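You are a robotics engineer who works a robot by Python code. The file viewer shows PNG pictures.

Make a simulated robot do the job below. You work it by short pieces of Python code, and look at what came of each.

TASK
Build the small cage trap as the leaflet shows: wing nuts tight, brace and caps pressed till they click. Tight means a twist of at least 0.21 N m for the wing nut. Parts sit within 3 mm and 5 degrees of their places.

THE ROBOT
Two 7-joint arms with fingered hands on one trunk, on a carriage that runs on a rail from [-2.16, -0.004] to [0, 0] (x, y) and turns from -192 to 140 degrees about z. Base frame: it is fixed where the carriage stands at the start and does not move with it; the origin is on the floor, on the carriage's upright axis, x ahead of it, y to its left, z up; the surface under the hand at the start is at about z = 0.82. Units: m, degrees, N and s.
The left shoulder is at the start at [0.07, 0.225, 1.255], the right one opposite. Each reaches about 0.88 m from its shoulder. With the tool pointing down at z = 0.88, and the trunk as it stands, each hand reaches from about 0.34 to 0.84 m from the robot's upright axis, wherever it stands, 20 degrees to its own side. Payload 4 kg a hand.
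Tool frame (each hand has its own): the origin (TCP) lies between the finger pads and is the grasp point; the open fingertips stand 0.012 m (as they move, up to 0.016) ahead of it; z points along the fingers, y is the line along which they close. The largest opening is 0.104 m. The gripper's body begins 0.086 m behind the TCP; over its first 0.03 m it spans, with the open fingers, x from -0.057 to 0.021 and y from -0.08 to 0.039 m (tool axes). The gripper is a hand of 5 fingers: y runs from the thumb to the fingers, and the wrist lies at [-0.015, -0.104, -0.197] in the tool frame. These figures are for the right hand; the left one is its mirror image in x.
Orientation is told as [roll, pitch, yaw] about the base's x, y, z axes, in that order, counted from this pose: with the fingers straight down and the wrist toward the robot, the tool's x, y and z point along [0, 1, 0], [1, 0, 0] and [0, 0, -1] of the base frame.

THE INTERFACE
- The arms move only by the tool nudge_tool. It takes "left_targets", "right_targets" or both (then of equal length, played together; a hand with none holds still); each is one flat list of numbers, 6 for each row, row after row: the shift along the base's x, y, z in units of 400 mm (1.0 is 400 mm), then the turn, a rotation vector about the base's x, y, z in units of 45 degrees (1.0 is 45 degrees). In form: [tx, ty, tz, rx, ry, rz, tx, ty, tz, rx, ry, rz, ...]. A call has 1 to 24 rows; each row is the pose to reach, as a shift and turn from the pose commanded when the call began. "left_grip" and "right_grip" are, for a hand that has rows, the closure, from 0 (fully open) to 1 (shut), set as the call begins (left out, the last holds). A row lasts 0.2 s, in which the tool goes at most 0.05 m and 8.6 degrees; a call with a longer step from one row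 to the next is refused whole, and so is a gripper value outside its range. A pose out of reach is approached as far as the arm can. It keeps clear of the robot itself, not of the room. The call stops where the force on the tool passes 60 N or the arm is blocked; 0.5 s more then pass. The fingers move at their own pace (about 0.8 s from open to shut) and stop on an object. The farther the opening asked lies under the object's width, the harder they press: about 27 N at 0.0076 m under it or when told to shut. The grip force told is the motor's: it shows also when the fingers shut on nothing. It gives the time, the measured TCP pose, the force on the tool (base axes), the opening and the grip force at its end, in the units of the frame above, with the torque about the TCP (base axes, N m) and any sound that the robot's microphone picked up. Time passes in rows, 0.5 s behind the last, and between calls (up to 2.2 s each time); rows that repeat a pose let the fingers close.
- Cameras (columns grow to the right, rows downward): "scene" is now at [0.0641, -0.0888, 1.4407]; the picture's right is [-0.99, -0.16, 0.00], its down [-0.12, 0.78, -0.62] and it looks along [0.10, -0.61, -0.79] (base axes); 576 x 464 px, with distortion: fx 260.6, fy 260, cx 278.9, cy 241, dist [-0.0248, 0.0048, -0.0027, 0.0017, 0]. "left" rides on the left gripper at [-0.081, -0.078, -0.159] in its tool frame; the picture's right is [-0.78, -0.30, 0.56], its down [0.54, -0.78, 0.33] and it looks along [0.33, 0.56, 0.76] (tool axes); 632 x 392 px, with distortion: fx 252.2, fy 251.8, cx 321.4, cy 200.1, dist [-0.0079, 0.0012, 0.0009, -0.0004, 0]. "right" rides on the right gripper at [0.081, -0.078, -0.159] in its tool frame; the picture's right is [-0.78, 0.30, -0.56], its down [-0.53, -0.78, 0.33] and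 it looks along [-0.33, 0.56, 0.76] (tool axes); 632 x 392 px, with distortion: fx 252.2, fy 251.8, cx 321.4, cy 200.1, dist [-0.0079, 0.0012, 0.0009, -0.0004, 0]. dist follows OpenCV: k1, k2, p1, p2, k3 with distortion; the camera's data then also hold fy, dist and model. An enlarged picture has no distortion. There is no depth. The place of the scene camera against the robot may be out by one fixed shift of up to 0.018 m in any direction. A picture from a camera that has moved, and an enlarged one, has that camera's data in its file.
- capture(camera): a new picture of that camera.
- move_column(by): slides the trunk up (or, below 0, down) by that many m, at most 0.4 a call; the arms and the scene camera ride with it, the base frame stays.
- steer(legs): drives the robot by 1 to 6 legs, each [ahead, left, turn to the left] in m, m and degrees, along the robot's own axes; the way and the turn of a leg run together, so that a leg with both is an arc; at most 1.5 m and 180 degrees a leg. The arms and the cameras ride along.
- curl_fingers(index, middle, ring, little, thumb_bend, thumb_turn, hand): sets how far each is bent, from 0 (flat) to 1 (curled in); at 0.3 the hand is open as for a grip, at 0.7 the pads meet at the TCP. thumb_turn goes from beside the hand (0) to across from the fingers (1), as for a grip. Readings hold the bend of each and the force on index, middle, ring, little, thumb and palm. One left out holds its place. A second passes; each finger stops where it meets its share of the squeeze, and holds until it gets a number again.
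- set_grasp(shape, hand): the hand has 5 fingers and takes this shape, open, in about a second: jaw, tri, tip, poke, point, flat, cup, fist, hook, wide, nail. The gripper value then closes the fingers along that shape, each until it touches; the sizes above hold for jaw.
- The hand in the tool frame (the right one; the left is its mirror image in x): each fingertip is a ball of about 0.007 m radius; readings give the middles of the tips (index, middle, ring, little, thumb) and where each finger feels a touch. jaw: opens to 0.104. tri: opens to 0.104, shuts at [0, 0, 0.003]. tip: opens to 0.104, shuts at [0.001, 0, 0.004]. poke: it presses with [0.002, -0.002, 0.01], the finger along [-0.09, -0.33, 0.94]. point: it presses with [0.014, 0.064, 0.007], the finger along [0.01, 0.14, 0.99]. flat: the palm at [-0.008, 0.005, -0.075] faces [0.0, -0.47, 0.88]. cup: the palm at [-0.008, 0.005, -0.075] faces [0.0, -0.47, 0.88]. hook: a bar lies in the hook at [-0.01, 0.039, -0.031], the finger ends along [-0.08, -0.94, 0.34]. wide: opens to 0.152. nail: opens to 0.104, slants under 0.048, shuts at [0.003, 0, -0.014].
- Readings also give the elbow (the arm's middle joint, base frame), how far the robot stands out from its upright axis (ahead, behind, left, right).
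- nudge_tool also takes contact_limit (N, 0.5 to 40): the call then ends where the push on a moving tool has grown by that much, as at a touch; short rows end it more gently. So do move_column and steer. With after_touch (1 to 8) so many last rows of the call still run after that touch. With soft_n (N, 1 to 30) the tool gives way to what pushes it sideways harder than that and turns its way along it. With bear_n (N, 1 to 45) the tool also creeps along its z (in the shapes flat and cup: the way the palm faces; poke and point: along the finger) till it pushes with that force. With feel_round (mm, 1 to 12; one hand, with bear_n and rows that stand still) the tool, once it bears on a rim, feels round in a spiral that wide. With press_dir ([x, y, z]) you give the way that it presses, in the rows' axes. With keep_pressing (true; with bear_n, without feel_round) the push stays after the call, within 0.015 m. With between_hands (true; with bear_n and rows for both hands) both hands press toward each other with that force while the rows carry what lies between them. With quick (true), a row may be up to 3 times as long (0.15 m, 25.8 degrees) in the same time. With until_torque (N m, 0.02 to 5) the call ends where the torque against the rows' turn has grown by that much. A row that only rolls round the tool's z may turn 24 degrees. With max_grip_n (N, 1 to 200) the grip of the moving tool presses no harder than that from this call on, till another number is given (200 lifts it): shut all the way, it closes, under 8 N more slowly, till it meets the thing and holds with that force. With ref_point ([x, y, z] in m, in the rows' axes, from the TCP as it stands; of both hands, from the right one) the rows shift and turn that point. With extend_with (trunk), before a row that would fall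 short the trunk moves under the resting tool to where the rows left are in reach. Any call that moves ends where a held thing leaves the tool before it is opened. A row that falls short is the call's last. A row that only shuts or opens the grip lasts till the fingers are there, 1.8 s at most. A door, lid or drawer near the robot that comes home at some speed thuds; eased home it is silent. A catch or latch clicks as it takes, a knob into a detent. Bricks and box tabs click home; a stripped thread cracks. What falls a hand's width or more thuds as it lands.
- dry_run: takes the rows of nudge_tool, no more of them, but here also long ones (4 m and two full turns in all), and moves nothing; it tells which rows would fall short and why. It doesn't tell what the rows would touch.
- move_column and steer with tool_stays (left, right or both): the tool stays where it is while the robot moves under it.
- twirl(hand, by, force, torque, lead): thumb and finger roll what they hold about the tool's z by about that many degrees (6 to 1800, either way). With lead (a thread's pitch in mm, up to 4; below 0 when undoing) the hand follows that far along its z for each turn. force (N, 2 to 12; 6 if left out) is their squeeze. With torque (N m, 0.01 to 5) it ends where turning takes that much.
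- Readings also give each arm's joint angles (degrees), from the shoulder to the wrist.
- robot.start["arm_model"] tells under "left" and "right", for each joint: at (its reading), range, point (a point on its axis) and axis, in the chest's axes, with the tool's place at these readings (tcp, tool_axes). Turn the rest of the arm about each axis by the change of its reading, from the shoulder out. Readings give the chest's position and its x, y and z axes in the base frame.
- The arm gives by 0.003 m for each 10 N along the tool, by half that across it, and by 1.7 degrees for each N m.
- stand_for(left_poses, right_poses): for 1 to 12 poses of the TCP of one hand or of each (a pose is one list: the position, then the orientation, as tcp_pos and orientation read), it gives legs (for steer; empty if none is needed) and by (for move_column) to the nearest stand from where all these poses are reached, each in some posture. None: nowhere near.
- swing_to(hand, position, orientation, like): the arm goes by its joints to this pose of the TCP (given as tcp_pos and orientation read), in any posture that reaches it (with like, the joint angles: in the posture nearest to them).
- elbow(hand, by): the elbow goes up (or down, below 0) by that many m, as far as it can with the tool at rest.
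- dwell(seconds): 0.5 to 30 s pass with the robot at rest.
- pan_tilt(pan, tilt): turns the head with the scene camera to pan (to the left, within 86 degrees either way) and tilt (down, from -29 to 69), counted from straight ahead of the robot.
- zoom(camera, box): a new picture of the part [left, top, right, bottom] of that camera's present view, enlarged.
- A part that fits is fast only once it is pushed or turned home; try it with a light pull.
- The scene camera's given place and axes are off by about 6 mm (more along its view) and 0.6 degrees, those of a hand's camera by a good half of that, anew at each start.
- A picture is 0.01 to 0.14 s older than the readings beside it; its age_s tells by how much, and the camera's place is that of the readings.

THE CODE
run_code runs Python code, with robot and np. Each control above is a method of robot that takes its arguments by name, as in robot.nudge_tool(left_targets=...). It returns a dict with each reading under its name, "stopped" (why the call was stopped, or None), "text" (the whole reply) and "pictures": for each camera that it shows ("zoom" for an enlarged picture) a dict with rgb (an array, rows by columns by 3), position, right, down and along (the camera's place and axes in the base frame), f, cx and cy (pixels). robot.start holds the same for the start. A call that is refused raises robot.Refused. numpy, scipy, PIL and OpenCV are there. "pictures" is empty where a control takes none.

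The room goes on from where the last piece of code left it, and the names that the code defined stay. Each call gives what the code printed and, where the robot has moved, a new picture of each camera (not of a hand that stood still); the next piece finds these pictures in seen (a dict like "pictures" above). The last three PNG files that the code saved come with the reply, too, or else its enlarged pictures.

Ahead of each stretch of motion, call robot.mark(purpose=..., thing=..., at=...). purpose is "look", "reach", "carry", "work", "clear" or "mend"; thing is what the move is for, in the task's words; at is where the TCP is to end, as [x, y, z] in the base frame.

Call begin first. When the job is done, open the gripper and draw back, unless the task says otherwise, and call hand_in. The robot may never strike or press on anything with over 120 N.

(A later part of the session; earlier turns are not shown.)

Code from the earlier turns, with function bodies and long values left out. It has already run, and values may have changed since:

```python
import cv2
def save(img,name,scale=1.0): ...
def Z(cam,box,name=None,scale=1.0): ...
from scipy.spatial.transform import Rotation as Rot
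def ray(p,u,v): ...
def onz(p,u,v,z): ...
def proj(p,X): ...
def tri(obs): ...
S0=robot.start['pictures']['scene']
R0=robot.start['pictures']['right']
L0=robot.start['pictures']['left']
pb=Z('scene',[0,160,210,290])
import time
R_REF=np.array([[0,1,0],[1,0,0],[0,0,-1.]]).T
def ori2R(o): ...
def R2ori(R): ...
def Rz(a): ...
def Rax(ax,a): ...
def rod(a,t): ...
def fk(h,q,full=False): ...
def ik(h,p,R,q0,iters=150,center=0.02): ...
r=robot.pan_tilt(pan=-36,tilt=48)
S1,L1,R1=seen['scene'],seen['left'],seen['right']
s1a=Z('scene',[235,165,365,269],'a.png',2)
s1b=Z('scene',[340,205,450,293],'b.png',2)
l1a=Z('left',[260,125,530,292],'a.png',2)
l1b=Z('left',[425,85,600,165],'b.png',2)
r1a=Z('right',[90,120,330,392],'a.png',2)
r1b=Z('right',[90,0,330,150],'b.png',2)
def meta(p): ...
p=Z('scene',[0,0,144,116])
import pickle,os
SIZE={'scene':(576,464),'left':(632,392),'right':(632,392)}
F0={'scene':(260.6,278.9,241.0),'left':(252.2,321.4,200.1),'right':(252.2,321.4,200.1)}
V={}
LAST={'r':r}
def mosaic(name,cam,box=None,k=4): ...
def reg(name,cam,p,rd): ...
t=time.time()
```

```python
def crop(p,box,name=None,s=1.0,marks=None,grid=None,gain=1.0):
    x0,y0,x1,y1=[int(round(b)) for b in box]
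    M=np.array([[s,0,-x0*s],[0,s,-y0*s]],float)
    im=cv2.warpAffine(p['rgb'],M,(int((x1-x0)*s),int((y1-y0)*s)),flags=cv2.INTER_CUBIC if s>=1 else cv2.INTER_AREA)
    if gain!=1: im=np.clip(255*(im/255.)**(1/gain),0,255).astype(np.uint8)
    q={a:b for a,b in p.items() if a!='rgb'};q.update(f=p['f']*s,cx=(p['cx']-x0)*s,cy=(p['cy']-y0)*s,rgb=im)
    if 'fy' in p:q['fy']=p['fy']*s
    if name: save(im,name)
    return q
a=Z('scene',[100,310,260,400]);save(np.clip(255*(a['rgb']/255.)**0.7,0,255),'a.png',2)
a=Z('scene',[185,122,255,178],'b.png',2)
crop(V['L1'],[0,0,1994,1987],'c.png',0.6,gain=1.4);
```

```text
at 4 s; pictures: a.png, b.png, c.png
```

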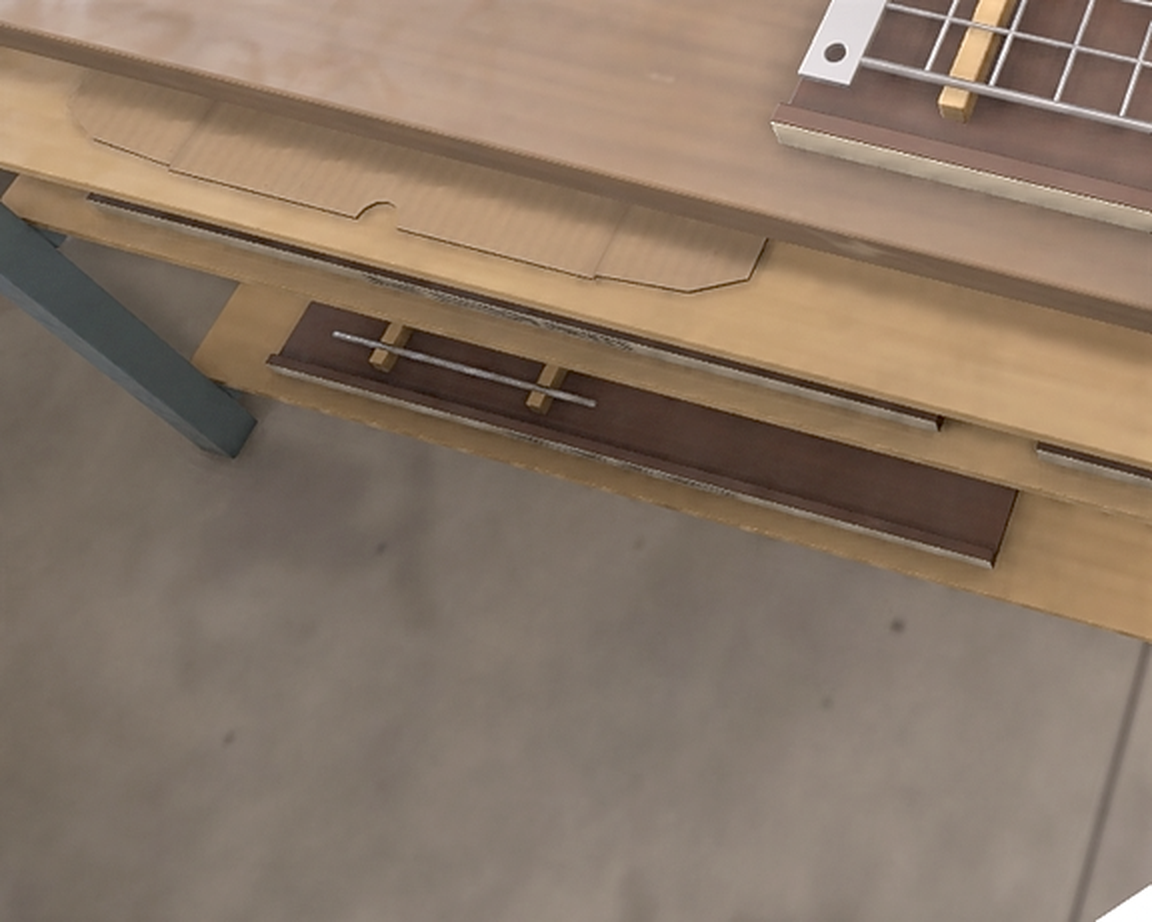

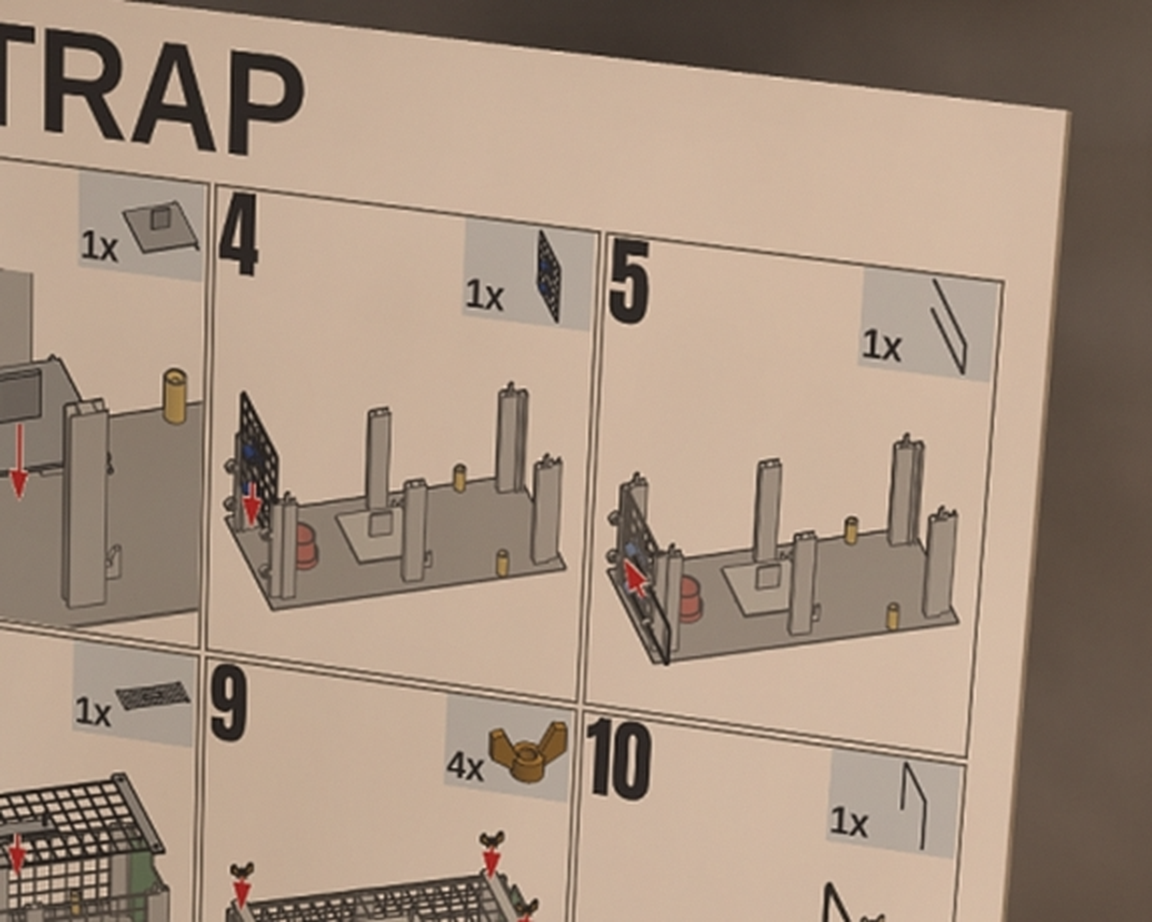

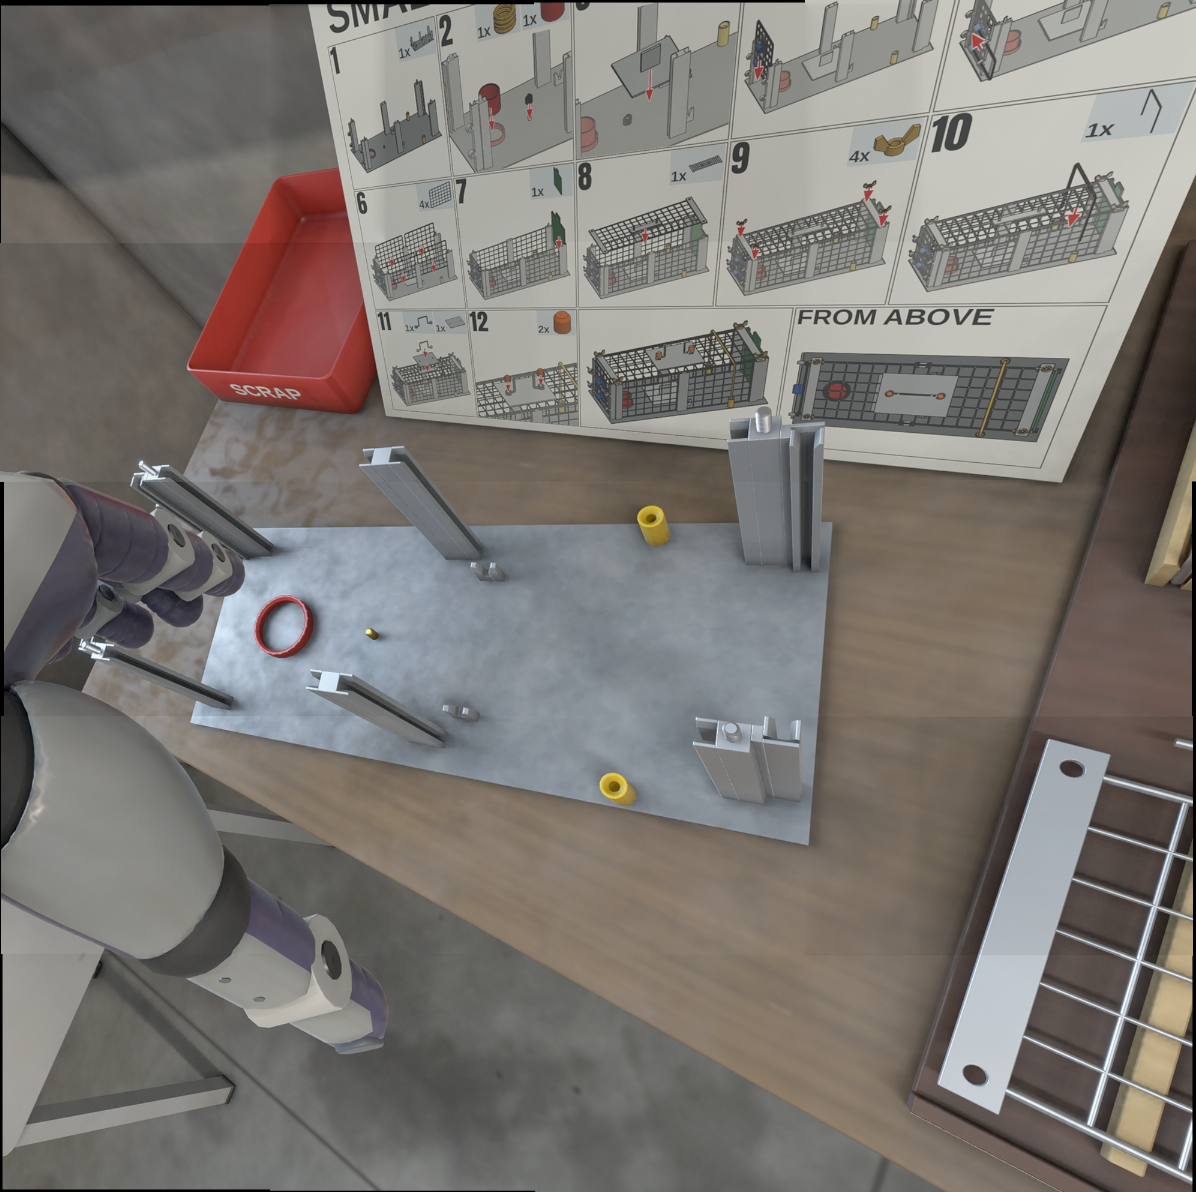

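```python
from scipy.optimize import least_squares
CAL={'scene':np.zeros(9),'left':np.zeros(6),'right':np.zeros(6)}
DV={}   # per view pose corrections (world t, world r)
def campose(p,cal=None,dv=None):
    c=CAL[p['cam']] if cal is None else cal
    R=np.array([p['right'],p['down'],p['along']],float).T
    U,_,Wt=np.linalg.svd(R);R=U@Wt
    t=np.array(p['position'],float)+R@c[:3]
    if p['cam']=='scene':
        t=t+np.array(p['rd']['chest axes']).T@c[6:9]
    R=R@Rot.from_rotvec(c[3:6]).as_matrix()
    d=DV.get(p['name']) if dv is None else dv
    if d is not None:
        t=t+d[:3];R=Rot.from_rotvec(d[3:]).as_matrix()@R
    return t,R
def C(p,usedv=True):
    if isinstance(p,str):p=V[p]
    t,R=campose(p,dv=None if usedv else np.zeros(6));q=dict(p);q.update(position=t,right=R[:,0],down=R[:,1],along=R[:,2]);return q
def norm_xy(p,u,v):
    f=p['f'];fy=p.get('fy',f)
    if p.get('dist') is not None:
        K=np.array([[f,0,p['cx']],[0,fy,p['cy']],[0,0,1.]])
        return cv2.undistortPoints(np.array([[[u,v]]],float),K,np.array(p['dist'],float))[0,0]
    return np.array([(u-p['cx'])/f,(v-p['cy'])/fy])
OBS={}  # point name -> {view:(x,y,sigma_rad)}
def addobs(view,p,d,s=1.0,sig=None):
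    for n,(u,v) in d.items():
        x,y=norm_xy(p,u/s,v/s);OBS.setdefault(n,{})[view]=(x,y,sig if sig else 1.5/(p['f']*s))
def trin(n,views=None):
    A=np.zeros((3,3));b=np.zeros(3);L=[]
    for vn,(x,y,sg) in OBS[n].items():
        if views and vn not in views: continue
        t,R=campose(V[vn]);d=R@np.array([x,y,1]);d/=np.linalg.norm(d);M=np.eye(3)-np.outer(d,d);A+=M;b+=M@t;L.append((vn,t,M))
    X=np.linalg.solve(A,b);return X,{vn:round(1000*float(np.linalg.norm(M@(X-t))),1) for vn,t,M in L}
from scipy.sparse import lil_matrix
PTS={}
def BA(verbose=True,names=None):
    names=[n for n in (names or OBS) if len(OBS[n])>=2]
    views=sorted({v for n in names for v in OBS[n]});vi={v:i for i,v in enumerate(views)}
    X=np.array([trin(n)[0] for n in names])
    o=np.array([(i,vi[v],*OBS[n][v]) for i,n in enumerate(names) for v in OBS[n]])
    pi=o[:,0].astype(int);vj=o[:,1].astype(int)
    off={'scene':0,'left':9,'right':15};nv=len(views);NC=21+6*nv
    sig=np.r_[[.004,.004,.007],[.0105]*3,[.009]*3,[.0025,.0025,.004],[.006]*3,[.0025,.0025,.004],[.006]*3,np.tile([.0005]*3+[.0009]*3,nv)]
    c=np.r_[CAL['scene'],CAL['left'],CAL['right'],np.concatenate([DV.get(v,np.zeros(6)) for v in views])]
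    def poses(c):
        T=[];RR=[]
        for j,v in enumerate(views):
            cam=V[v]['cam'];t,R=campose(V[v],c[off[cam]:off[cam]+(9 if cam=='scene' else 6)],c[21+6*j:27+6*j]);T.append(t);RR.append(R)
        return np.array(T),np.array(RR)
    def res(T,RR,X):
        Y=np.einsum('nij,ni->nj',RR[vj],X[pi]-T[vj]);return (Y[:,:2]/Y[:,2:]-o[:,2:4])/o[:,4:5]
    for it in range(8):
        T,RR=poses(c);r0=res(T,RR,X);e=np.linalg.norm(r0,axis=1);w=1/np.sqrt(1+(e/(2.5 if it>1 else 30))**2)
        Jc=np.zeros((len(o),2,NC));Jx=np.zeros((len(o),2,3))
        for k in range(21):
            cc=c.copy();cc[k]+=1e-6;Jc[:,:,k]=(res(*poses(cc),X)-r0)/1e-6
        for k in range(6):
            cc=c.copy();cc[21+k::6]+=1e-6;Jc[np.arange(len(o)),:,21+6*vj+k]=(res(*poses(cc),X)-r0)/1e-6
        for k in range(3):
            XX=X.copy();XX[:,k]+=1e-6;Jx[:,:,k]=(res(T,RR,XX)-r0)/1e-6
        Jc*=w[:,None,None];Jx*=w[:,None,None];rw=r0*w[:,None]
        Hc=Jc.reshape(-1,NC).T@Jc.reshape(-1,NC)+np.diag(1/sig**2);gc=Jc.reshape(-1,NC).T@rw.ravel()+c/sig**2
        Hx=np.zeros((len(X),3,3));np.add.at(Hx,pi,np.einsum('nai,naj->nij',Jx,Jx));Hx+=np.eye(3)*1
        gx=np.zeros((len(X),3));np.add.at(gx,pi,np.einsum('nai,na->ni',Jx,rw))
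        Wm=np.zeros((len(X),NC,3));np.add.at(Wm,pi,np.einsum('nai,naj->nij',Jc,Jx))
        Hi=np.linalg.inv(Hx);WH=Wm@Hi
        S=Hc-WH.transpose(1,0,2).reshape(NC,-1)@Wm.transpose(1,0,2).reshape(NC,-1).T;g=gc-np.einsum('nij,nj->i',WH,gx)
        dc=-np.linalg.solve(S,g);dX=-np.einsum('nij,nj->ni',Hi,gx+np.einsum('nij,i->nj',Wm,dc))
        c+=dc;X+=dX
    CAL['scene']=c[:9];CAL['left']=c[9:15];CAL['right']=c[15:21]
    for j,v in enumerate(views):DV[v]=c[21+6*j:27+6*j]
    for n,x in zip(names,X):PTS[n]=x
    sd=np.sqrt(np.diag(np.linalg.inv(S)));e=np.linalg.norm(res(*poses(c),X),axis=1)
    if verbose:
        for cam in off:
            k=off[cam];n=len(CAL[cam]);print(cam,np.round(CAL[cam]*1000,1),'sd',np.round(sd[k:k+n]*1000,1))
        print('nobs',len(e),'med',np.median(e).round(2),'>4:',[(names[pi[i]],views[vj[i]],round(e[i],1)) for i in np.where(e>4)[0]][:12],(e>4).sum())
        print({v:np.round(DV[v]*1000,1).tolist() for v in views[-8:]})
    return e
addobs('S1',V['S1'],dict(pFN=(629,539),pFF=(669,397),pRN=(170,525),sFN=(559,402),sFF=(604,290),sRN=(85,385),sRF=(194,279),kN=(528,509),kF=(579,381),h1=(733,482),h2=(674,610),h3=(1145,565),h4=(1144,719),lfBR=(757,384),scr=(254,261)),0.5)
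addobs('L1',V['L1'],dict(pFN=(809,844),pFF=(831,522),pRN=(191,721),kN=(614,786),kF=(652,517),h1=(1072,768),h2=(975,1074),sFN=(731,730),sFF=(763,411),sRF=(141,464),lfBR=(1062,482),scr=(188,365)),0.6)
addobs('S0b',pb,dict(pRN=(208,636),pFN=(1052,601),pFF=(1096,357),sRN=(22,384),sRF=(196,184),sFN=(905,355),sFF=(965,163),kN=(863,563),kF=(930,338),scr=(296,155)),2,2/1400)
addobs('R0',R0,dict(pFN=(282,258),pFF=(511,353),h1=(306,377),h2=(69,246),sFN=(350,81),sFF=(573,213),lfBR=(511,456)),2,2/500)
addobs('S1',s1b,dict(g1=(335,214),g2=(633,264),gA=(274,101),gB=(688,168),gC=(714,391),gD=(266,318),tA=(162,375),tD=(144,627),cap1=(559,813),h3=(331,819),hn=(801,381),tb1=(306,441),tb2=(423,461)),2)
addobs('R1',r1a,dict(g1=(779,138),g2=(811,270),gA=(839,111),gB=(887,291),gC=(741,314),gD=(696,110),tA=(630,62),tD=(433,52),cap1=(366,262),h3=(301,142),hn=(779,359),tb1=(560,86),tb2=(567,141)),2)
addobs('S1',s1a,dict(spr=(753,817),dr=(697,102),ut1=(154,647),ut2=(100,773),w1=(947,712),w2=(984,385)),2,3/2200)
addobs('R1',r1b,dict(spr=(275,440),dr=(1000,105),w1=(478,583),w2=(982,640)),2,3/1300)
addobs('R0',R0,dict(ut1=(395,470),ut2=(312,427)),2,2/500)
BA()
for n in PTS:print(n,PTS[n],trin(n)[1])
```

```text
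scene [ 3.2  2.9 -0.7 -1.8  7.3  0.3 -1.5 -0.3 -7.2] sd [3.1 3.4 4.3 5.  3.8 3.6 1.9 2.  5.6]
left [ 1.2 -1.   0.7  3.2  0.6 -0.8] sd [2.  2.  2.9 4.5 3.9 3.7]
right [ 0.6 -2.5  0.1  3.3 -1.3  4.4] sd [2.  2.2 3.  4.8 4.8 3.6]
nobs 80 med 0.3 >4: [] 0
{'L1': [-0.0, -0.1, -0.0, -0.1, -0.0, -0.0], 'R0': [0.1, 0.1, -0.0, 0.1, -0.1, -0.0], 'R1': [0.0, -0.0, 0.1, -0.0, 0.0, 0.0], 'S0b': [0.0, 0.1, -0.1, 0.2, 0.2, 0.0], 'S1': [-0.1, -0.0, 0.1, -0.2, -0.2, -0.1]}
pFN [ 0.3688 -0.4755  0.8266] {'S1': 0.9, 'L1': 0.5, 'S0b': 0.6, 'R0': 0.5}
pFF [ 0.4081 -0.6577  0.8276] {'S1': 0.3, 'L1': 0.3, 'S0b': 0.8, 'R0': 0.9}
pRN [ 0.7993 -0.3851  0.8261] {'S1': 0.1, 'L1': 0.5, 'S0b': 0.5}
sFN [ 0.3995 -0.4909  0.9897] {'S1': 1.6, 'L1': 0.1, 'S0b': 1.2, 'R0': 0.4}
sFF [ 0.4292 -0.6306  0.9897] {'S1': 0.3, 'L1': 0.7, 'S0b': 0.3, 'R0': 0.7}
sRN [ 0.7684 -0.4083  0.9966] {'S1': 0.2, 'S0b': 0.2}
sRF [ 0.8029 -0.5497  0.9922] {'S1': 0.3, 'L1': 0.5, 'S0b': 0.2}
kN [ 0.4591 -0.4645  0.857 ] {'S1': 1.0, 'L1': 0.5, 'S0b': 0.5}
kF [ 0.4939 -0.6306  0.8566] {'S1': 0.4, 'L1': 0.2, 'S0b': 0.6}
h1 [ 0.2897 -0.5471  0.8487] {'S1': 0.5, 'L1': 0.2, 'R0': 0.5}
h2 [ 0.2898 -0.405   0.8493] {'S1': 0.4, 'L1': 0.2, 'R0': 0.3}
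h3 [-0.0977 -0.5488  0.8465] {'S1': 0.0, 'R1': 0.0}
lfBR [ 0.3208 -0.6989  0.8279] {'S1': 0.2, 'L1': 1.7, 'R0': 1.6}
scr [ 0.9409 -0.6981  0.8858] {'S1': 0.6, 'L1': 0.2, 'S0b': 0.4}
g1 [-0.098  -0.7783  0.8453] {'S1': 0.1, 'R1': 0.1}
g2 [-0.1873 -0.7776  0.8458] {'S1': 0.1, 'R1': 0.1}
gA [-0.0784 -0.8275  0.8452] {'S1': 0.1, 'R1': 0.1}
gB [-0.2078 -0.828   0.8446] {'S1': 0.2, 'R1': 0.2}
gC [-0.207  -0.7285  0.8459] {'S1': 0.2, 'R1': 0.2}
gD [-0.0783 -0.7292  0.8436] {'S1': 0.2, 'R1': 0.2}
tA [-0.0484 -0.696   0.8455] {'S1': 0.1, 'R1': 0.1}
tD [-0.048  -0.6015  0.8443] {'S1': 0.3, 'R1': 0.3}
cap1 [-0.1558 -0.5666  0.8443] {'S1': 0.2, 'R1': 0.2}
hn [-0.2361 -0.7472  0.8382] {'S1': 0.4, 'R1': 0.4}
tb1 [-0.0825 -0.6504  0.8767] {'S1': 0.1, 'R1': 0.1}
tb2 [-0.1133 -0.6492  0.8783] {'S1': 0.4, 'R1': 0.4}
spr [ 0.0488 -0.6088  0.8422] {'S1': 0.3, 'R1': 0.3}
dr [ 0.1121 -0.807   0.9789] {'S1': 0.3, 'R1': 0.3}
ut1 [ 0.2616 -0.6289  0.848 ] {'S1': 0.3, 'R0': 0.3}
ut2 [ 0.2614 -0.5697  0.849 ] {'S1': 0.3, 'R0': 0.3}
w1 [-0.0078 -0.6535  0.8606] {'S1': 0.4, 'R1': 0.4}
w2 [-0.0082 -0.8251  0.8598] {'S1': 0.1, 'R1': 0.1}
at 4 s; pictures: none, as the robot has not moved
```

```python
def toolR(yaw,lean_y=0,lean_x=0):
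    # tool down at yaw, then turned about its own y and x axes
    return Rz(yaw)@R_REF@Rax([0,1,0],lean_y)@Rax([1,0,0],lean_x)
def tochest(p,R,hd,cz=1.2545,cx=0.0):
    Q=Rz(hd);return Q.T@(np.array(p,float)-np.array([cx,0,cz])),Q.T@R
def wrist_d(h,p,R,hd,cz=1.2545,cx=0):
    pc,Rc=tochest(p,R,hd,cz,cx);s=1 if h=='left' else -1
    w=pc+Rc@np.array([0.015*s,-0.104,-0.197]);return np.linalg.norm(w-np.array([0.07,0.225*s,0]))
TC=np.array([0.604,-0.521]);TY=12.0
def T2W(u,w,z): return np.r_[TC+Rz(TY)[:2,:2]@np.array([u,w]),z]
poses={'spring':([0.049,-0.609,0.835],-100),'tread':([-0.098,-0.65,0.865],-90),'rearP':([0.058,-0.74,0.975],-180),'rearP0':([0.058,-0.74,0.975],0),'panel1':([0.28,-0.75,0.975],-180),'panel4':([0.15,-0.75,0.975],-180),
'roof':([0.096,-0.476,0.85],-90),'brace':([-0.008,-0.74,0.99],-180),'guard':([-0.143,-0.778,0.845],-90),'handle':([-0.237,-0.79,0.88],-180),'cap2':([-0.31,-0.56,0.835],-140),'nut':([-0.24,-0.69,0.835],-120),
'peg':(T2W(0.08,0,0.835),-40),'ring':(T2W(0.145,0,0.85),-35),'treadP':(T2W(0.04,0,0.87),-78),'rearIn':(T2W(0.21,0,0.975),12),'rearHi':(T2W(0.21,0,1.13),12),'panRF':(T2W(0.1,-0.07,0.975),-78),'panRFhi':(T2W(0.1,-0.07,1.13),-78),'nutRF':(T2W(0.194,-0.071,0.995),-35),'nutRF-90':(T2W(0.194,-0.071,0.995),-80),'nutRN':(T2W(0.194,0.071,0.995),-30),'door':(T2W(-0.21,0,1.15),12),'door2':(T2W(-0.21,0,1.15),-168),'braceP':(T2W(-0.13,0,1.15),12)}
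H=[-70,-80,-90,-100,-110,-120,-130,-140,-150,-160]
print(' '*9,H)
for n,(p,y) in poses.items():
    print(n.ljust(9),np.round([wrist_d('left',p,toolR(y),hd) for hd in H],3))
```

```text
[-70, -80, -90, -100, -110, -120, -130, -140, -150, -160]
spring    [0.586 0.55  0.513 0.476 0.442 0.411 0.385 0.367 0.358 0.36 ]
tread     [0.67  0.635 0.599 0.561 0.522 0.485 0.45  0.419 0.394 0.377]
rearP     [0.774 0.733 0.693 0.654 0.618 0.588 0.564 0.549 0.543 0.547]
rearP0    [0.792 0.754 0.714 0.673 0.633 0.595 0.561 0.532 0.511 0.5  ]
panel1    [0.795 0.755 0.718 0.685 0.658 0.638 0.628 0.627 0.635 0.653]
panel4    [0.781 0.74  0.7   0.664 0.631 0.605 0.587 0.577 0.578 0.588]
roof      [0.453 0.419 0.384 0.35  0.319 0.292 0.271 0.26  0.258 0.268]
brace     [0.782 0.741 0.7   0.66  0.623 0.589 0.562 0.542 0.531 0.531]
guard     [0.804 0.769 0.731 0.692 0.653 0.616 0.58  0.549 0.524 0.507]
handle    [0.913 0.876 0.837 0.797 0.757 0.719 0.684 0.653 0.63  0.614]
cap2      [0.724 0.694 0.661 0.626 0.589 0.552 0.514 0.479 0.446 0.419]
nut       [0.775 0.742 0.706 0.668 0.63  0.592 0.555 0.522 0.494 0.472]
peg       [0.619 0.591 0.571 0.559 0.557 0.564 0.58  0.604 0.634 0.669]
ring      [0.645 0.62  0.602 0.593 0.593 0.602 0.621 0.647 0.678 0.714]
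treadP    [0.609 0.583 0.564 0.554 0.554 0.563 0.581 0.607 0.639 0.675]
rearIn    [0.687 0.66  0.639 0.627 0.625 0.633 0.649 0.674 0.705 0.741]
rearHi    [0.686 0.658 0.638 0.626 0.624 0.631 0.648 0.673 0.704 0.74 ]
panRF     [0.676 0.649 0.63  0.619 0.618 0.627 0.645 0.671 0.703 0.739]
panRFhi   [0.675 0.648 0.629 0.618 0.617 0.626 0.644 0.67  0.702 0.738]
nutRF     [0.7   0.673 0.654 0.643 0.643 0.651 0.669 0.695 0.727 0.763]
nutRF-90  [0.733 0.709 0.694 0.687 0.691 0.703 0.724 0.752 0.786 0.824]
nutRN     [0.587 0.564 0.55  0.546 0.552 0.567 0.591 0.622 0.658 0.697]
door      [0.593 0.553 0.515 0.48  0.451 0.43  0.419 0.419 0.429 0.449]
door2     [0.636 0.6   0.569 0.545 0.53  0.524 0.528 0.543 0.566 0.596]
braceP    [0.59  0.551 0.515 0.485 0.461 0.447 0.442 0.449 0.466 0.491]
at 4 s; pictures: none, as the robot has not moved
```

```python
def show(r,h='left'):
    LAST['r']=r
    k=lambda s:r.get(h+'_'+s)
    snd=[l for l in r['text'].split('\n') if ':' not in l or not l.split(':')[0].strip().startswith(('left_','right_','time_s','trunk travel','robot x','stands out','chest','head pan'))]
    print('t',r['time_s'],'stop:',r['stopped'],'| p',k('tcp_pos'),'o',k('orientation'),'F',k('contact_force'),'T',k('torque'),'w',k('gripper_width'),'gf',k('gripper_force'),'ff',k('finger forces'),'q',k('joint angles'),'cz',r['chest position'][2],'|',' / '.join(snd))
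    return r
robot.mark(purpose="reach",thing="spring",at=[0.05,-0.62,1.18])
r=robot.steer(legs=[[0,0,-44]]);show(r)
r=robot.pan_tilt(pan=4,tilt=48);show(r)
print(r['robot x, y, heading'])
```

```text
t 6.5 stop: None | p [0.0566, -0.6219, 1.1804] o [-0.1, 0.0, -83.5] F [-0.4, -0.3, -0.2] T [-0.01, -0.01, 0.0] w 0.1033 gf 0.0 ff [0.0, 0.0, 0.1, 0.0, 0.0, 0.0] q [93.6, 13.3, -73.7, 84.0, 56.9, -93.2, 65.0] cz 1.2547 | 
t 8.0 stop: None | p [0.056, -0.6235, 1.1807] o [-0.1, 0.0, -83.5] F [-0.2, 0.3, -0.8] T [0.01, 0.0, -0.03] w 0.1033 gf 0.0 ff [0.0, 0.0, 0.1, 0.1, 0.0, 0.0] q [93.6, 13.3, -73.7, 84.0, 56.9, -93.2, 65.0] cz 1.2555 | 
[-0.0009, -0.005, -83.8]
at 8 s; pictures: scene, right, left
```

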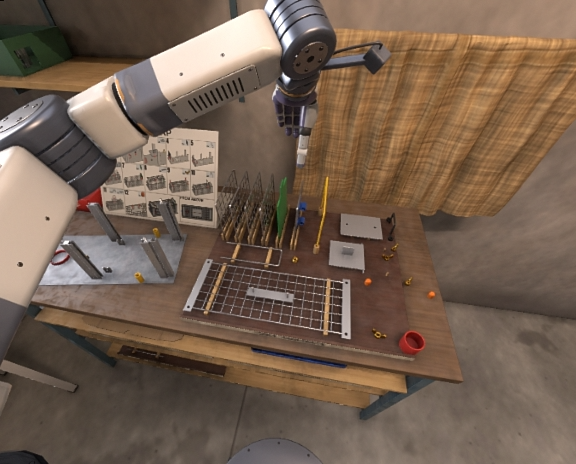

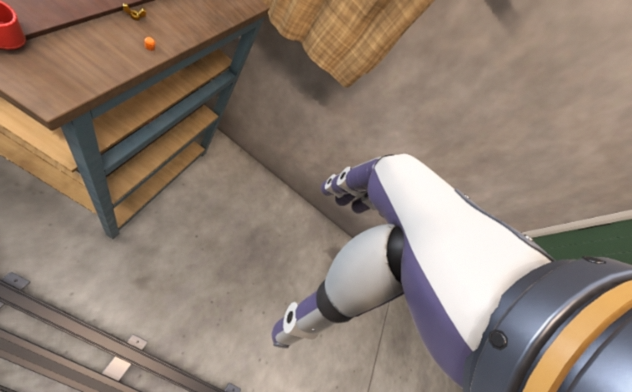

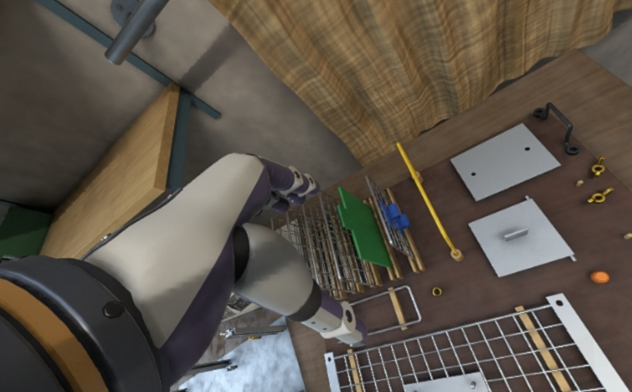

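```python
mosaic('S2','scene',[30,125,470,380],6)
mosaic('L2','left',[150,0,632,392],4)
mosaic('R2','right',[0,0,316,98],4)
crop(V['S2'],[900,250,2700,1580],'a.png',0.75)
crop(V['L2'],[400,100,1950,1590],'b.png',0.8,gain=1.3);
print([(k,v['rgb'].shape) for k,v in V.items()])
```

```text
[('S0', (464, 576, 3)), ('R0', (392, 632, 3)), ('L0', (392, 632, 3)), ('S0b', (461, 576, 3)), ('S1', (1682, 2901, 3)), ('L1', (1987, 1994, 3)), ('R1', (1586, 1626, 3)), ('S2', (1582, 2712, 3)), ('L2', (1589, 1960, 3)), ('R2', (402, 1288, 3))]
at 8 s; pictures: a.png, b.png
```

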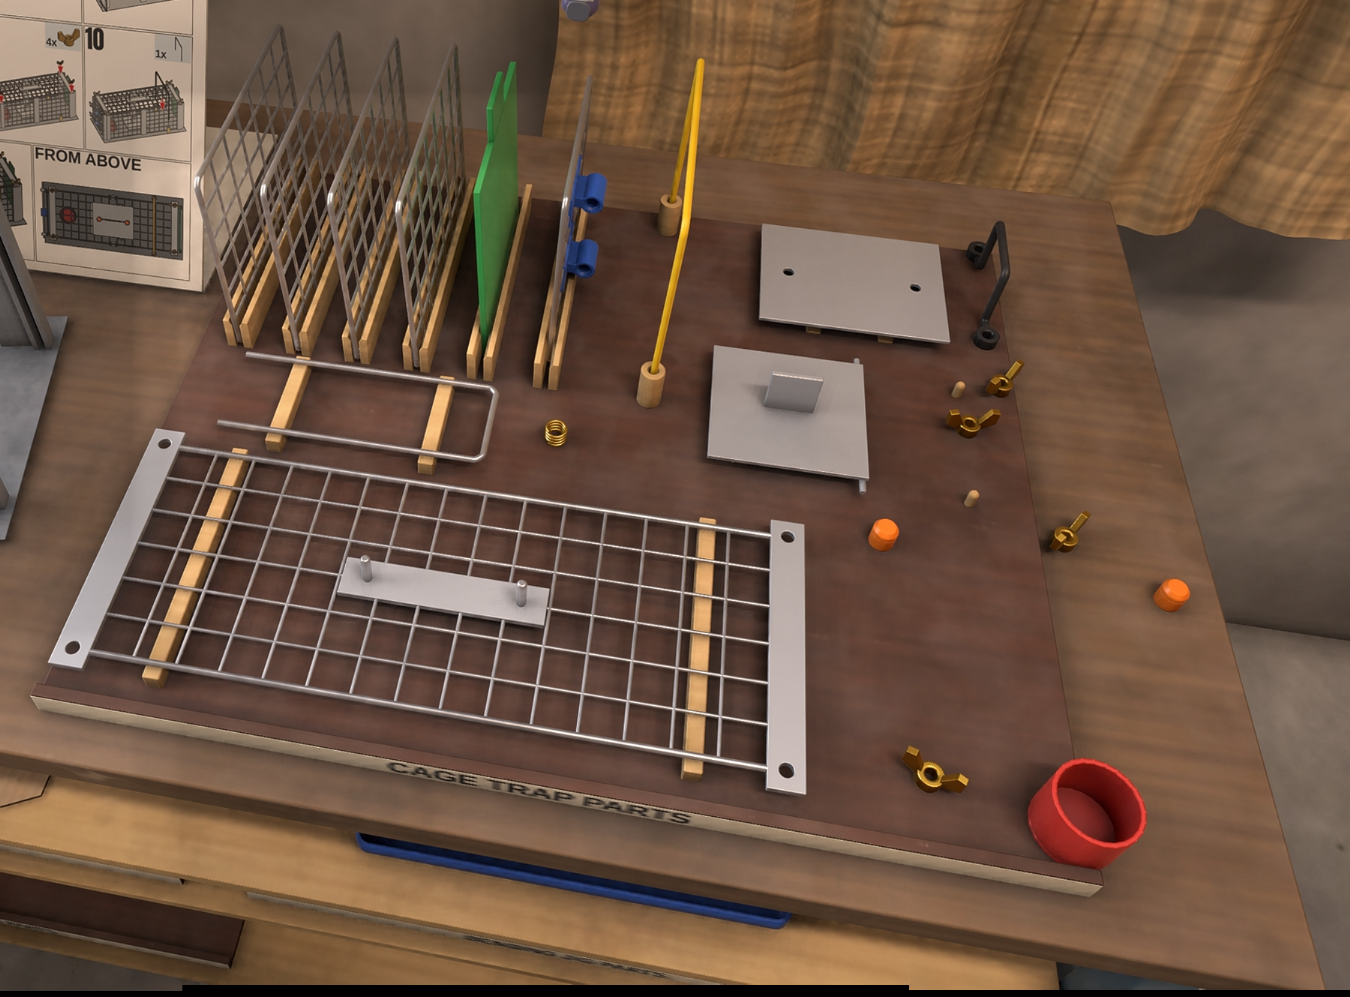

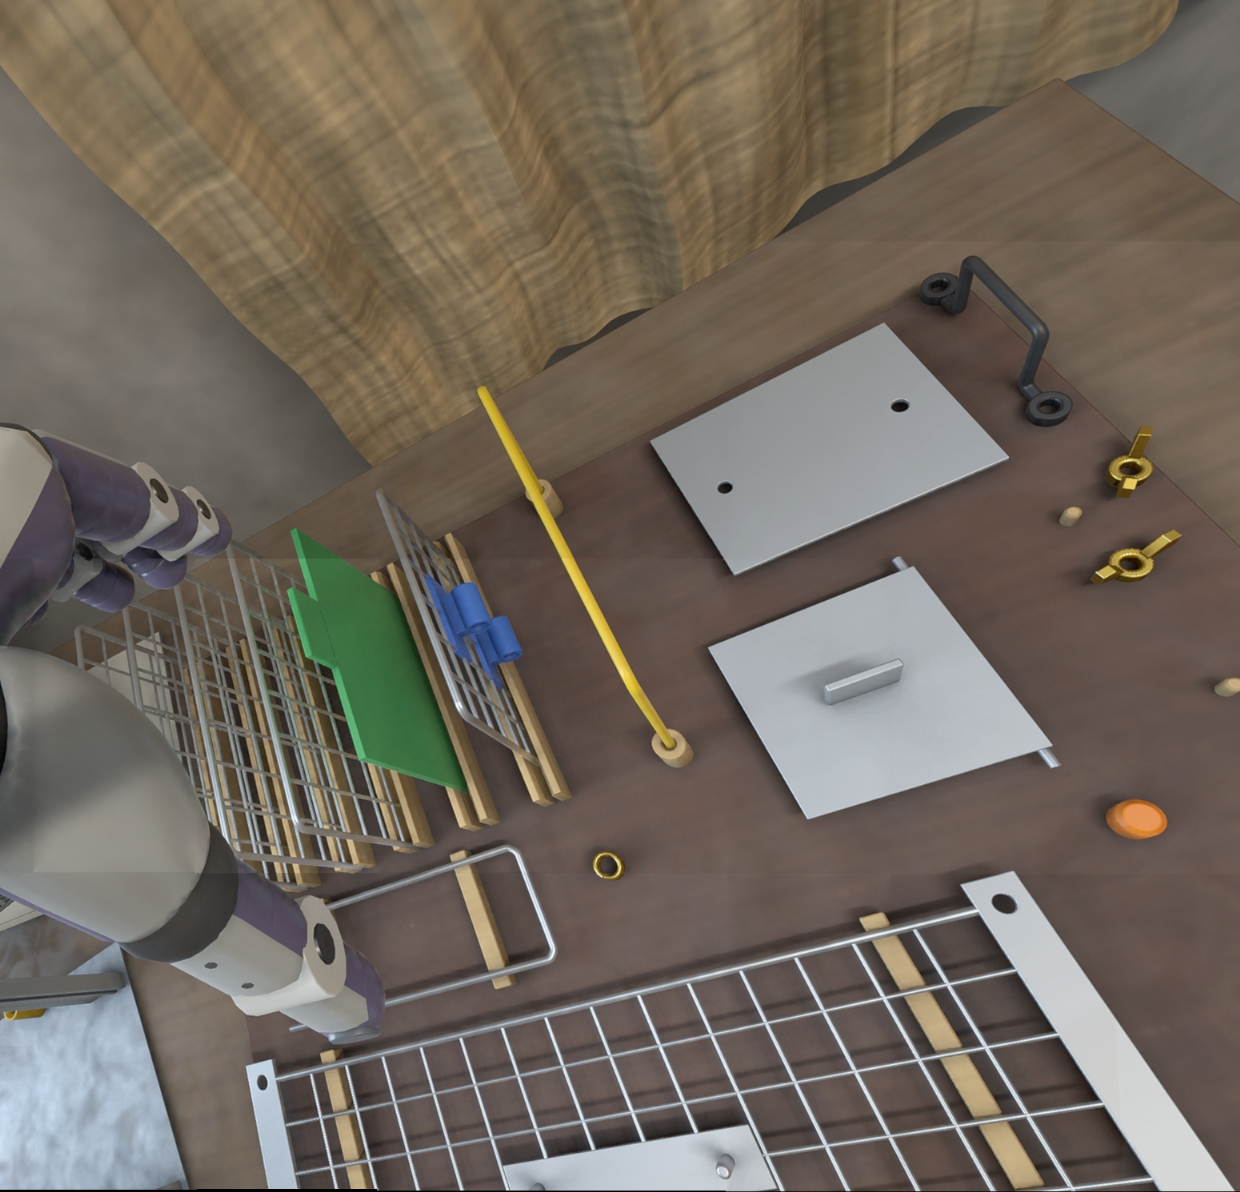

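```python
a=crop(V['S2'],[900,250,2700,1580],None,0.75);b=crop(V['L2'],[400,100,1950,1590],None,0.8)
addobs('S2',a,dict(h1=(164,443),h2=(72,647),h3=(787,537),h4=(786,770),g1=(789,272),g2=(915,288),gA=(762,225),gB=(938,245),gC=(949,341),gD=(759,319),tA=(714,347),tD=(708,456),tB=(864,364),tC=(868,477),cap1=(886,529),hn=(987,331),hf=(977,248),tb1=(772,373),tb2=(822,380),spr=(556,427),dr=(513,63),drn=(478,193),ut1=(247,354),ut2=(219,423),w1=(653,369),w2=(671,199),pFF=(68,316),lfBR=(202,290),tcor=(1112,201),rs1=(365,558),rs2=(522,583),n1=(1004,381),n2=(970,422),n3=(1066,534),n4=(931,773),cap2=(1176,589),cup=(1098,805),dt1=(490,110),dt2=(500,72),br1=(701,61)))
addobs('L2',b,dict(h1=(262,1082),h3=(1003,903),g1=(725,487),g2=(900,406),gA=(651,441),gB=(884,324),gC=(1008,457),gD=(735,574),tA=(709,648),tD=(807,818),tB=(913,567),tC=(1052,746),cap1=(1142,819),hn=(1050,405),hf=(939,286),tb1=(826,690),tb2=(901,662),spr=(608,866),dr=(295,530),drn=(361,758),ut2=(291,1029),w1=(669,744),tcor=(1058,79),rs2=(724,1167),n1=(1131,468),n2=(1133,563),dt1=(309,658),dt2=(291,590),br1=(482,389)))
addobs('S1',V['S1'],dict(tcor=(1367,352)),0.5)
addobs('S1',s1b,dict(n1=(832,494),n2=(758,582),n3=(981,856),hf=(780,180),tB=(508,435),tC=(521,696)),2)
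addobs('R1',r1a,dict(n1=(705,384),n2=(620,355),n3=(462,506),cap2=(386,672)),2)
BA()
for n in PTS:print(n,PTS[n],trin(n)[1])
crop(V['R2'],[0,0,900,402],'a.png',1.3);
```

```text
scene [ 6.7  3.  -2.4 -5.4  5.6 -0.2 -0.2  0.  -6.5] sd [1.9 3.2 3.9 3.9 2.8 2.5 1.  1.1 5.1]
left [ 1.  -1.1  0.7  2.6 -1.  -0.6] sd [1.9 1.9 2.6 3.2 3.4 2.8]
right [ 0.3 -2.  -0.1  1.1 -2.6  3.1] sd [2.  2.  2.8 4.2 4.3 3. ]
nobs 158 med 0.45 >4: [] 0
{'L1': [-0.2, 0.1, -0.1, 0.2, 0.4, -0.1], 'L2': [0.1, -0.2, 0.1, -0.4, -0.1, 0.1], 'R0': [0.3, -0.2, 0.0, -0.2, -0.4, -0.3], 'R1': [-0.0, 0.3, 0.0, 0.4, 0.1, 0.2], 'S0b': [-0.1, 0.0, -0.1, 0.1, 0.4, -0.1], 'S1': [0.1, 0.1, 0.1, 0.1, -0.3, 0.1], 'S2': [-0.1, -0.1, -0.0, -0.1, -0.0, -0.0]}
pFN [ 0.3693 -0.475   0.8228] {'S1': 0.9, 'L1': 0.4, 'S0b': 0.5, 'R0': 0.3}
pFF [ 0.409 -0.659  0.823] {'S1': 0.5, 'L1': 0.4, 'S0b': 0.6, 'R0': 1.0, 'S2': 0.9}
pRN [ 0.8037 -0.3836  0.8221] {'S1': 0.1, 'L1': 0.5, 'S0b': 0.5}
sFN [ 0.4001 -0.4906  0.9874] {'S1': 1.5, 'L1': 0.2, 'S0b': 1.2, 'R0': 0.3}
sFF [ 0.4301 -0.6314  0.987 ] {'S1': 0.4, 'L1': 0.9, 'S0b': 0.2, 'R0': 0.7}
sRN [ 0.7741 -0.4083  0.9929] {'S1': 0.2, 'S0b': 0.2}
sRF [ 0.8073 -0.55    0.9892] {'S1': 0.5, 'L1': 0.7, 'S0b': 0.2}
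kN [ 0.4603 -0.4639  0.8534] {'S1': 1.0, 'L1': 0.5, 'S0b': 0.6}
kF [ 0.4957 -0.6315  0.8522] {'S1': 0.3, 'L1': 0.3, 'S0b': 0.6}
h1 [ 0.2896 -0.5472  0.8453] {'S1': 0.6, 'L1': 0.3, 'R0': 0.8, 'S2': 0.4, 'L2': 0.2}
h2 [ 0.2897 -0.404   0.8461] {'S1': 0.3, 'L1': 0.3, 'R0': 0.5, 'S2': 0.2}
h3 [-0.0992 -0.5472  0.846 ] {'S1': 0.4, 'R1': 0.1, 'S2': 0.3, 'L2': 0.3}
lfBR [ 0.3212 -0.6998  0.8247] {'S1': 0.2, 'L1': 1.7, 'R0': 1.5, 'S2': 0.5}
scr [ 0.9493 -0.7008  0.8797] {'S1': 0.8, 'L1': 0.4, 'S0b': 0.5}
g1 [-0.0994 -0.777   0.8439] {'S1': 0.1, 'R1': 0.2, 'S2': 0.3, 'L2': 0.3}
g2 [-0.1886 -0.7764  0.8443] {'S1': 0.3, 'R1': 0.2, 'S2': 0.3, 'L2': 0.2}
gA [-0.0797 -0.8261  0.8436] {'S1': 0.4, 'R1': 0.4, 'S2': 0.9, 'L2': 0.4}
gB [-0.2088 -0.8263  0.8433] {'S1': 0.4, 'R1': 0.3, 'S2': 0.2, 'L2': 0.5}
gC [-0.2083 -0.7274  0.8446] {'S1': 0.3, 'R1': 0.4, 'S2': 0.3, 'L2': 0.3}
gD [-0.0797 -0.7276  0.8424] {'S1': 0.1, 'R1': 0.4, 'S2': 0.5, 'L2': 0.4}
tA [-0.0497 -0.6944  0.8443] {'S1': 0.4, 'R1': 0.3, 'S2': 0.8, 'L2': 0.2}
tD [-0.0496 -0.6001  0.8436] {'S1': 0.4, 'R1': 0.5, 'S2': 0.4, 'L2': 0.4}
cap1 [-0.1575 -0.5646  0.8444] {'S1': 0.2, 'R1': 0.7, 'S2': 0.5, 'L2': 0.3}
hn [-0.2375 -0.7459  0.8375] {'S1': 1.2, 'R1': 0.1, 'S2': 1.3, 'L2': 0.2}
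tb1 [-0.0838 -0.6483  0.8764] {'S1': 0.7, 'R1': 0.8, 'S2': 0.3, 'L2': 1.1}
tb2 [-0.1146 -0.6474  0.8776] {'S1': 0.8, 'R1': 0.4, 'S2': 0.6, 'L2': 0.1}
spr [ 0.047  -0.6068  0.8417] {'S1': 0.4, 'R1': 0.5, 'S2': 0.5, 'L2': 0.7}
dr [ 0.1104 -0.8052  0.9775] {'S1': 0.5, 'R1': 0.5, 'S2': 0.5, 'L2': 0.8}
ut1 [ 0.2614 -0.6294  0.8446] {'S1': 0.4, 'R0': 0.6, 'S2': 0.3}
ut2 [ 0.2614 -0.5703  0.8444] {'S1': 0.5, 'R0': 0.6, 'S2': 0.4, 'L2': 0.5}
w1 [-0.0096 -0.6514  0.8603] {'S1': 0.7, 'R1': 0.4, 'S2': 0.2, 'L2': 0.5}
w2 [-0.0093 -0.8236  0.8586] {'S1': 0.1, 'R1': 0.3, 'S2': 0.4}
h4 [-0.1007 -0.4074  0.8382] {'S1': 0.2, 'S2': 0.2}
tB [-0.1487 -0.6947  0.8449] {'S2': 0.7, 'L2': 0.6, 'S1': 0.2}
tC [-0.1486 -0.5998  0.8453] {'S2': 0.3, 'L2': 0.2, 'S1': 0.4}
hf [-0.2398 -0.8343  0.838 ] {'S2': 0.6, 'L2': 0.7, 'S1': 0.0}
drn [ 0.1105 -0.6685  0.9783] {'S2': 0.6, 'L2': 0.6}
tcor [-0.3572 -0.9309  0.819 ] {'S2': 1.5, 'L2': 0.8, 'S1': 0.8}
rs2 [ 0.0494 -0.4766  0.865 ] {'S2': 0.5, 'L2': 0.5}
n1 [-0.2421 -0.7019  0.8372] {'S2': 1.3, 'L2': 0.4, 'S1': 1.1, 'R1': 0.4}
n2 [-0.2177 -0.6621  0.838 ] {'S2': 0.3, 'L2': 0.2, 'S1': 0.3, 'R1': 0.2}
n3 [-0.2701 -0.5891  0.8293] {'S2': 0.8, 'S1': 0.7, 'R1': 0.3}
cap2 [-0.3251 -0.5576  0.8364] {'S2': 0.1, 'R1': 0.1}
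dt1 [ 0.1114 -0.716   1.0038] {'S2': 0.3, 'L2': 0.3}
dt2 [ 0.1113 -0.7556  1.0035] {'S2': 0.3, 'L2': 0.3}
br1 [-0.0141 -0.8212  0.9832] {'S2': 0.0, 'L2': 0.0}
at 8 s; pictures: a.png
```

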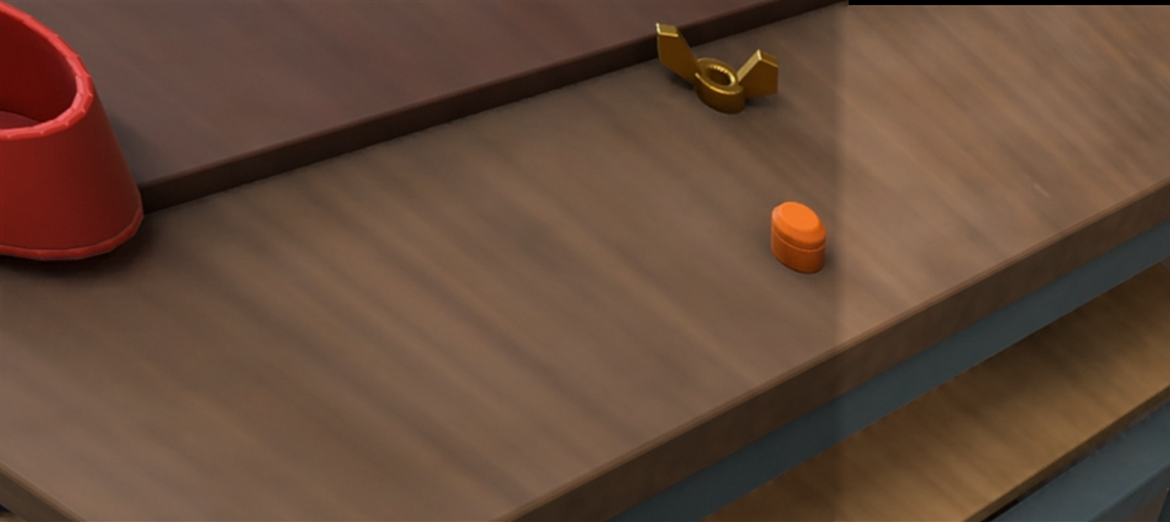

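```python
robot.mark(purpose="reach",thing="spring",at=[0.047,-0.607,0.842])
r=robot.set_grasp(shape="tip",hand="left");show(r)
print(r['left_fingertips'],r['left_bend'])
a=Z('scene',[255,25,405,175],'a.png',2)
```

```text
t 8.9 stop: None | p [0.056, -0.6234, 1.1807] o [-0.1, 0.0, -83.5] F [-0.9, 0.0, -0.4] T [0.01, -0.01, 0.0] w 0.0977 gf 0.0 ff [0.1, 0.0, 0.0, 0.0, 0.0, 0.0] q [93.6, 13.3, -73.7, 84.0, 56.9, -93.3, 65.0] cz 1.2555 | 
[[-0.0003, 0.0574, 0.0018], [0.0091, -0.0032, -0.0422], [0.0252, -0.0077, -0.0519], [0.0367, -0.0086, -0.0575], [0.0001, -0.0592, 0.0014]] [0.31, 0.9, 0.93, 0.93, 0.33, 0.97]
at 9 s; pictures: scene, left, a.png
```

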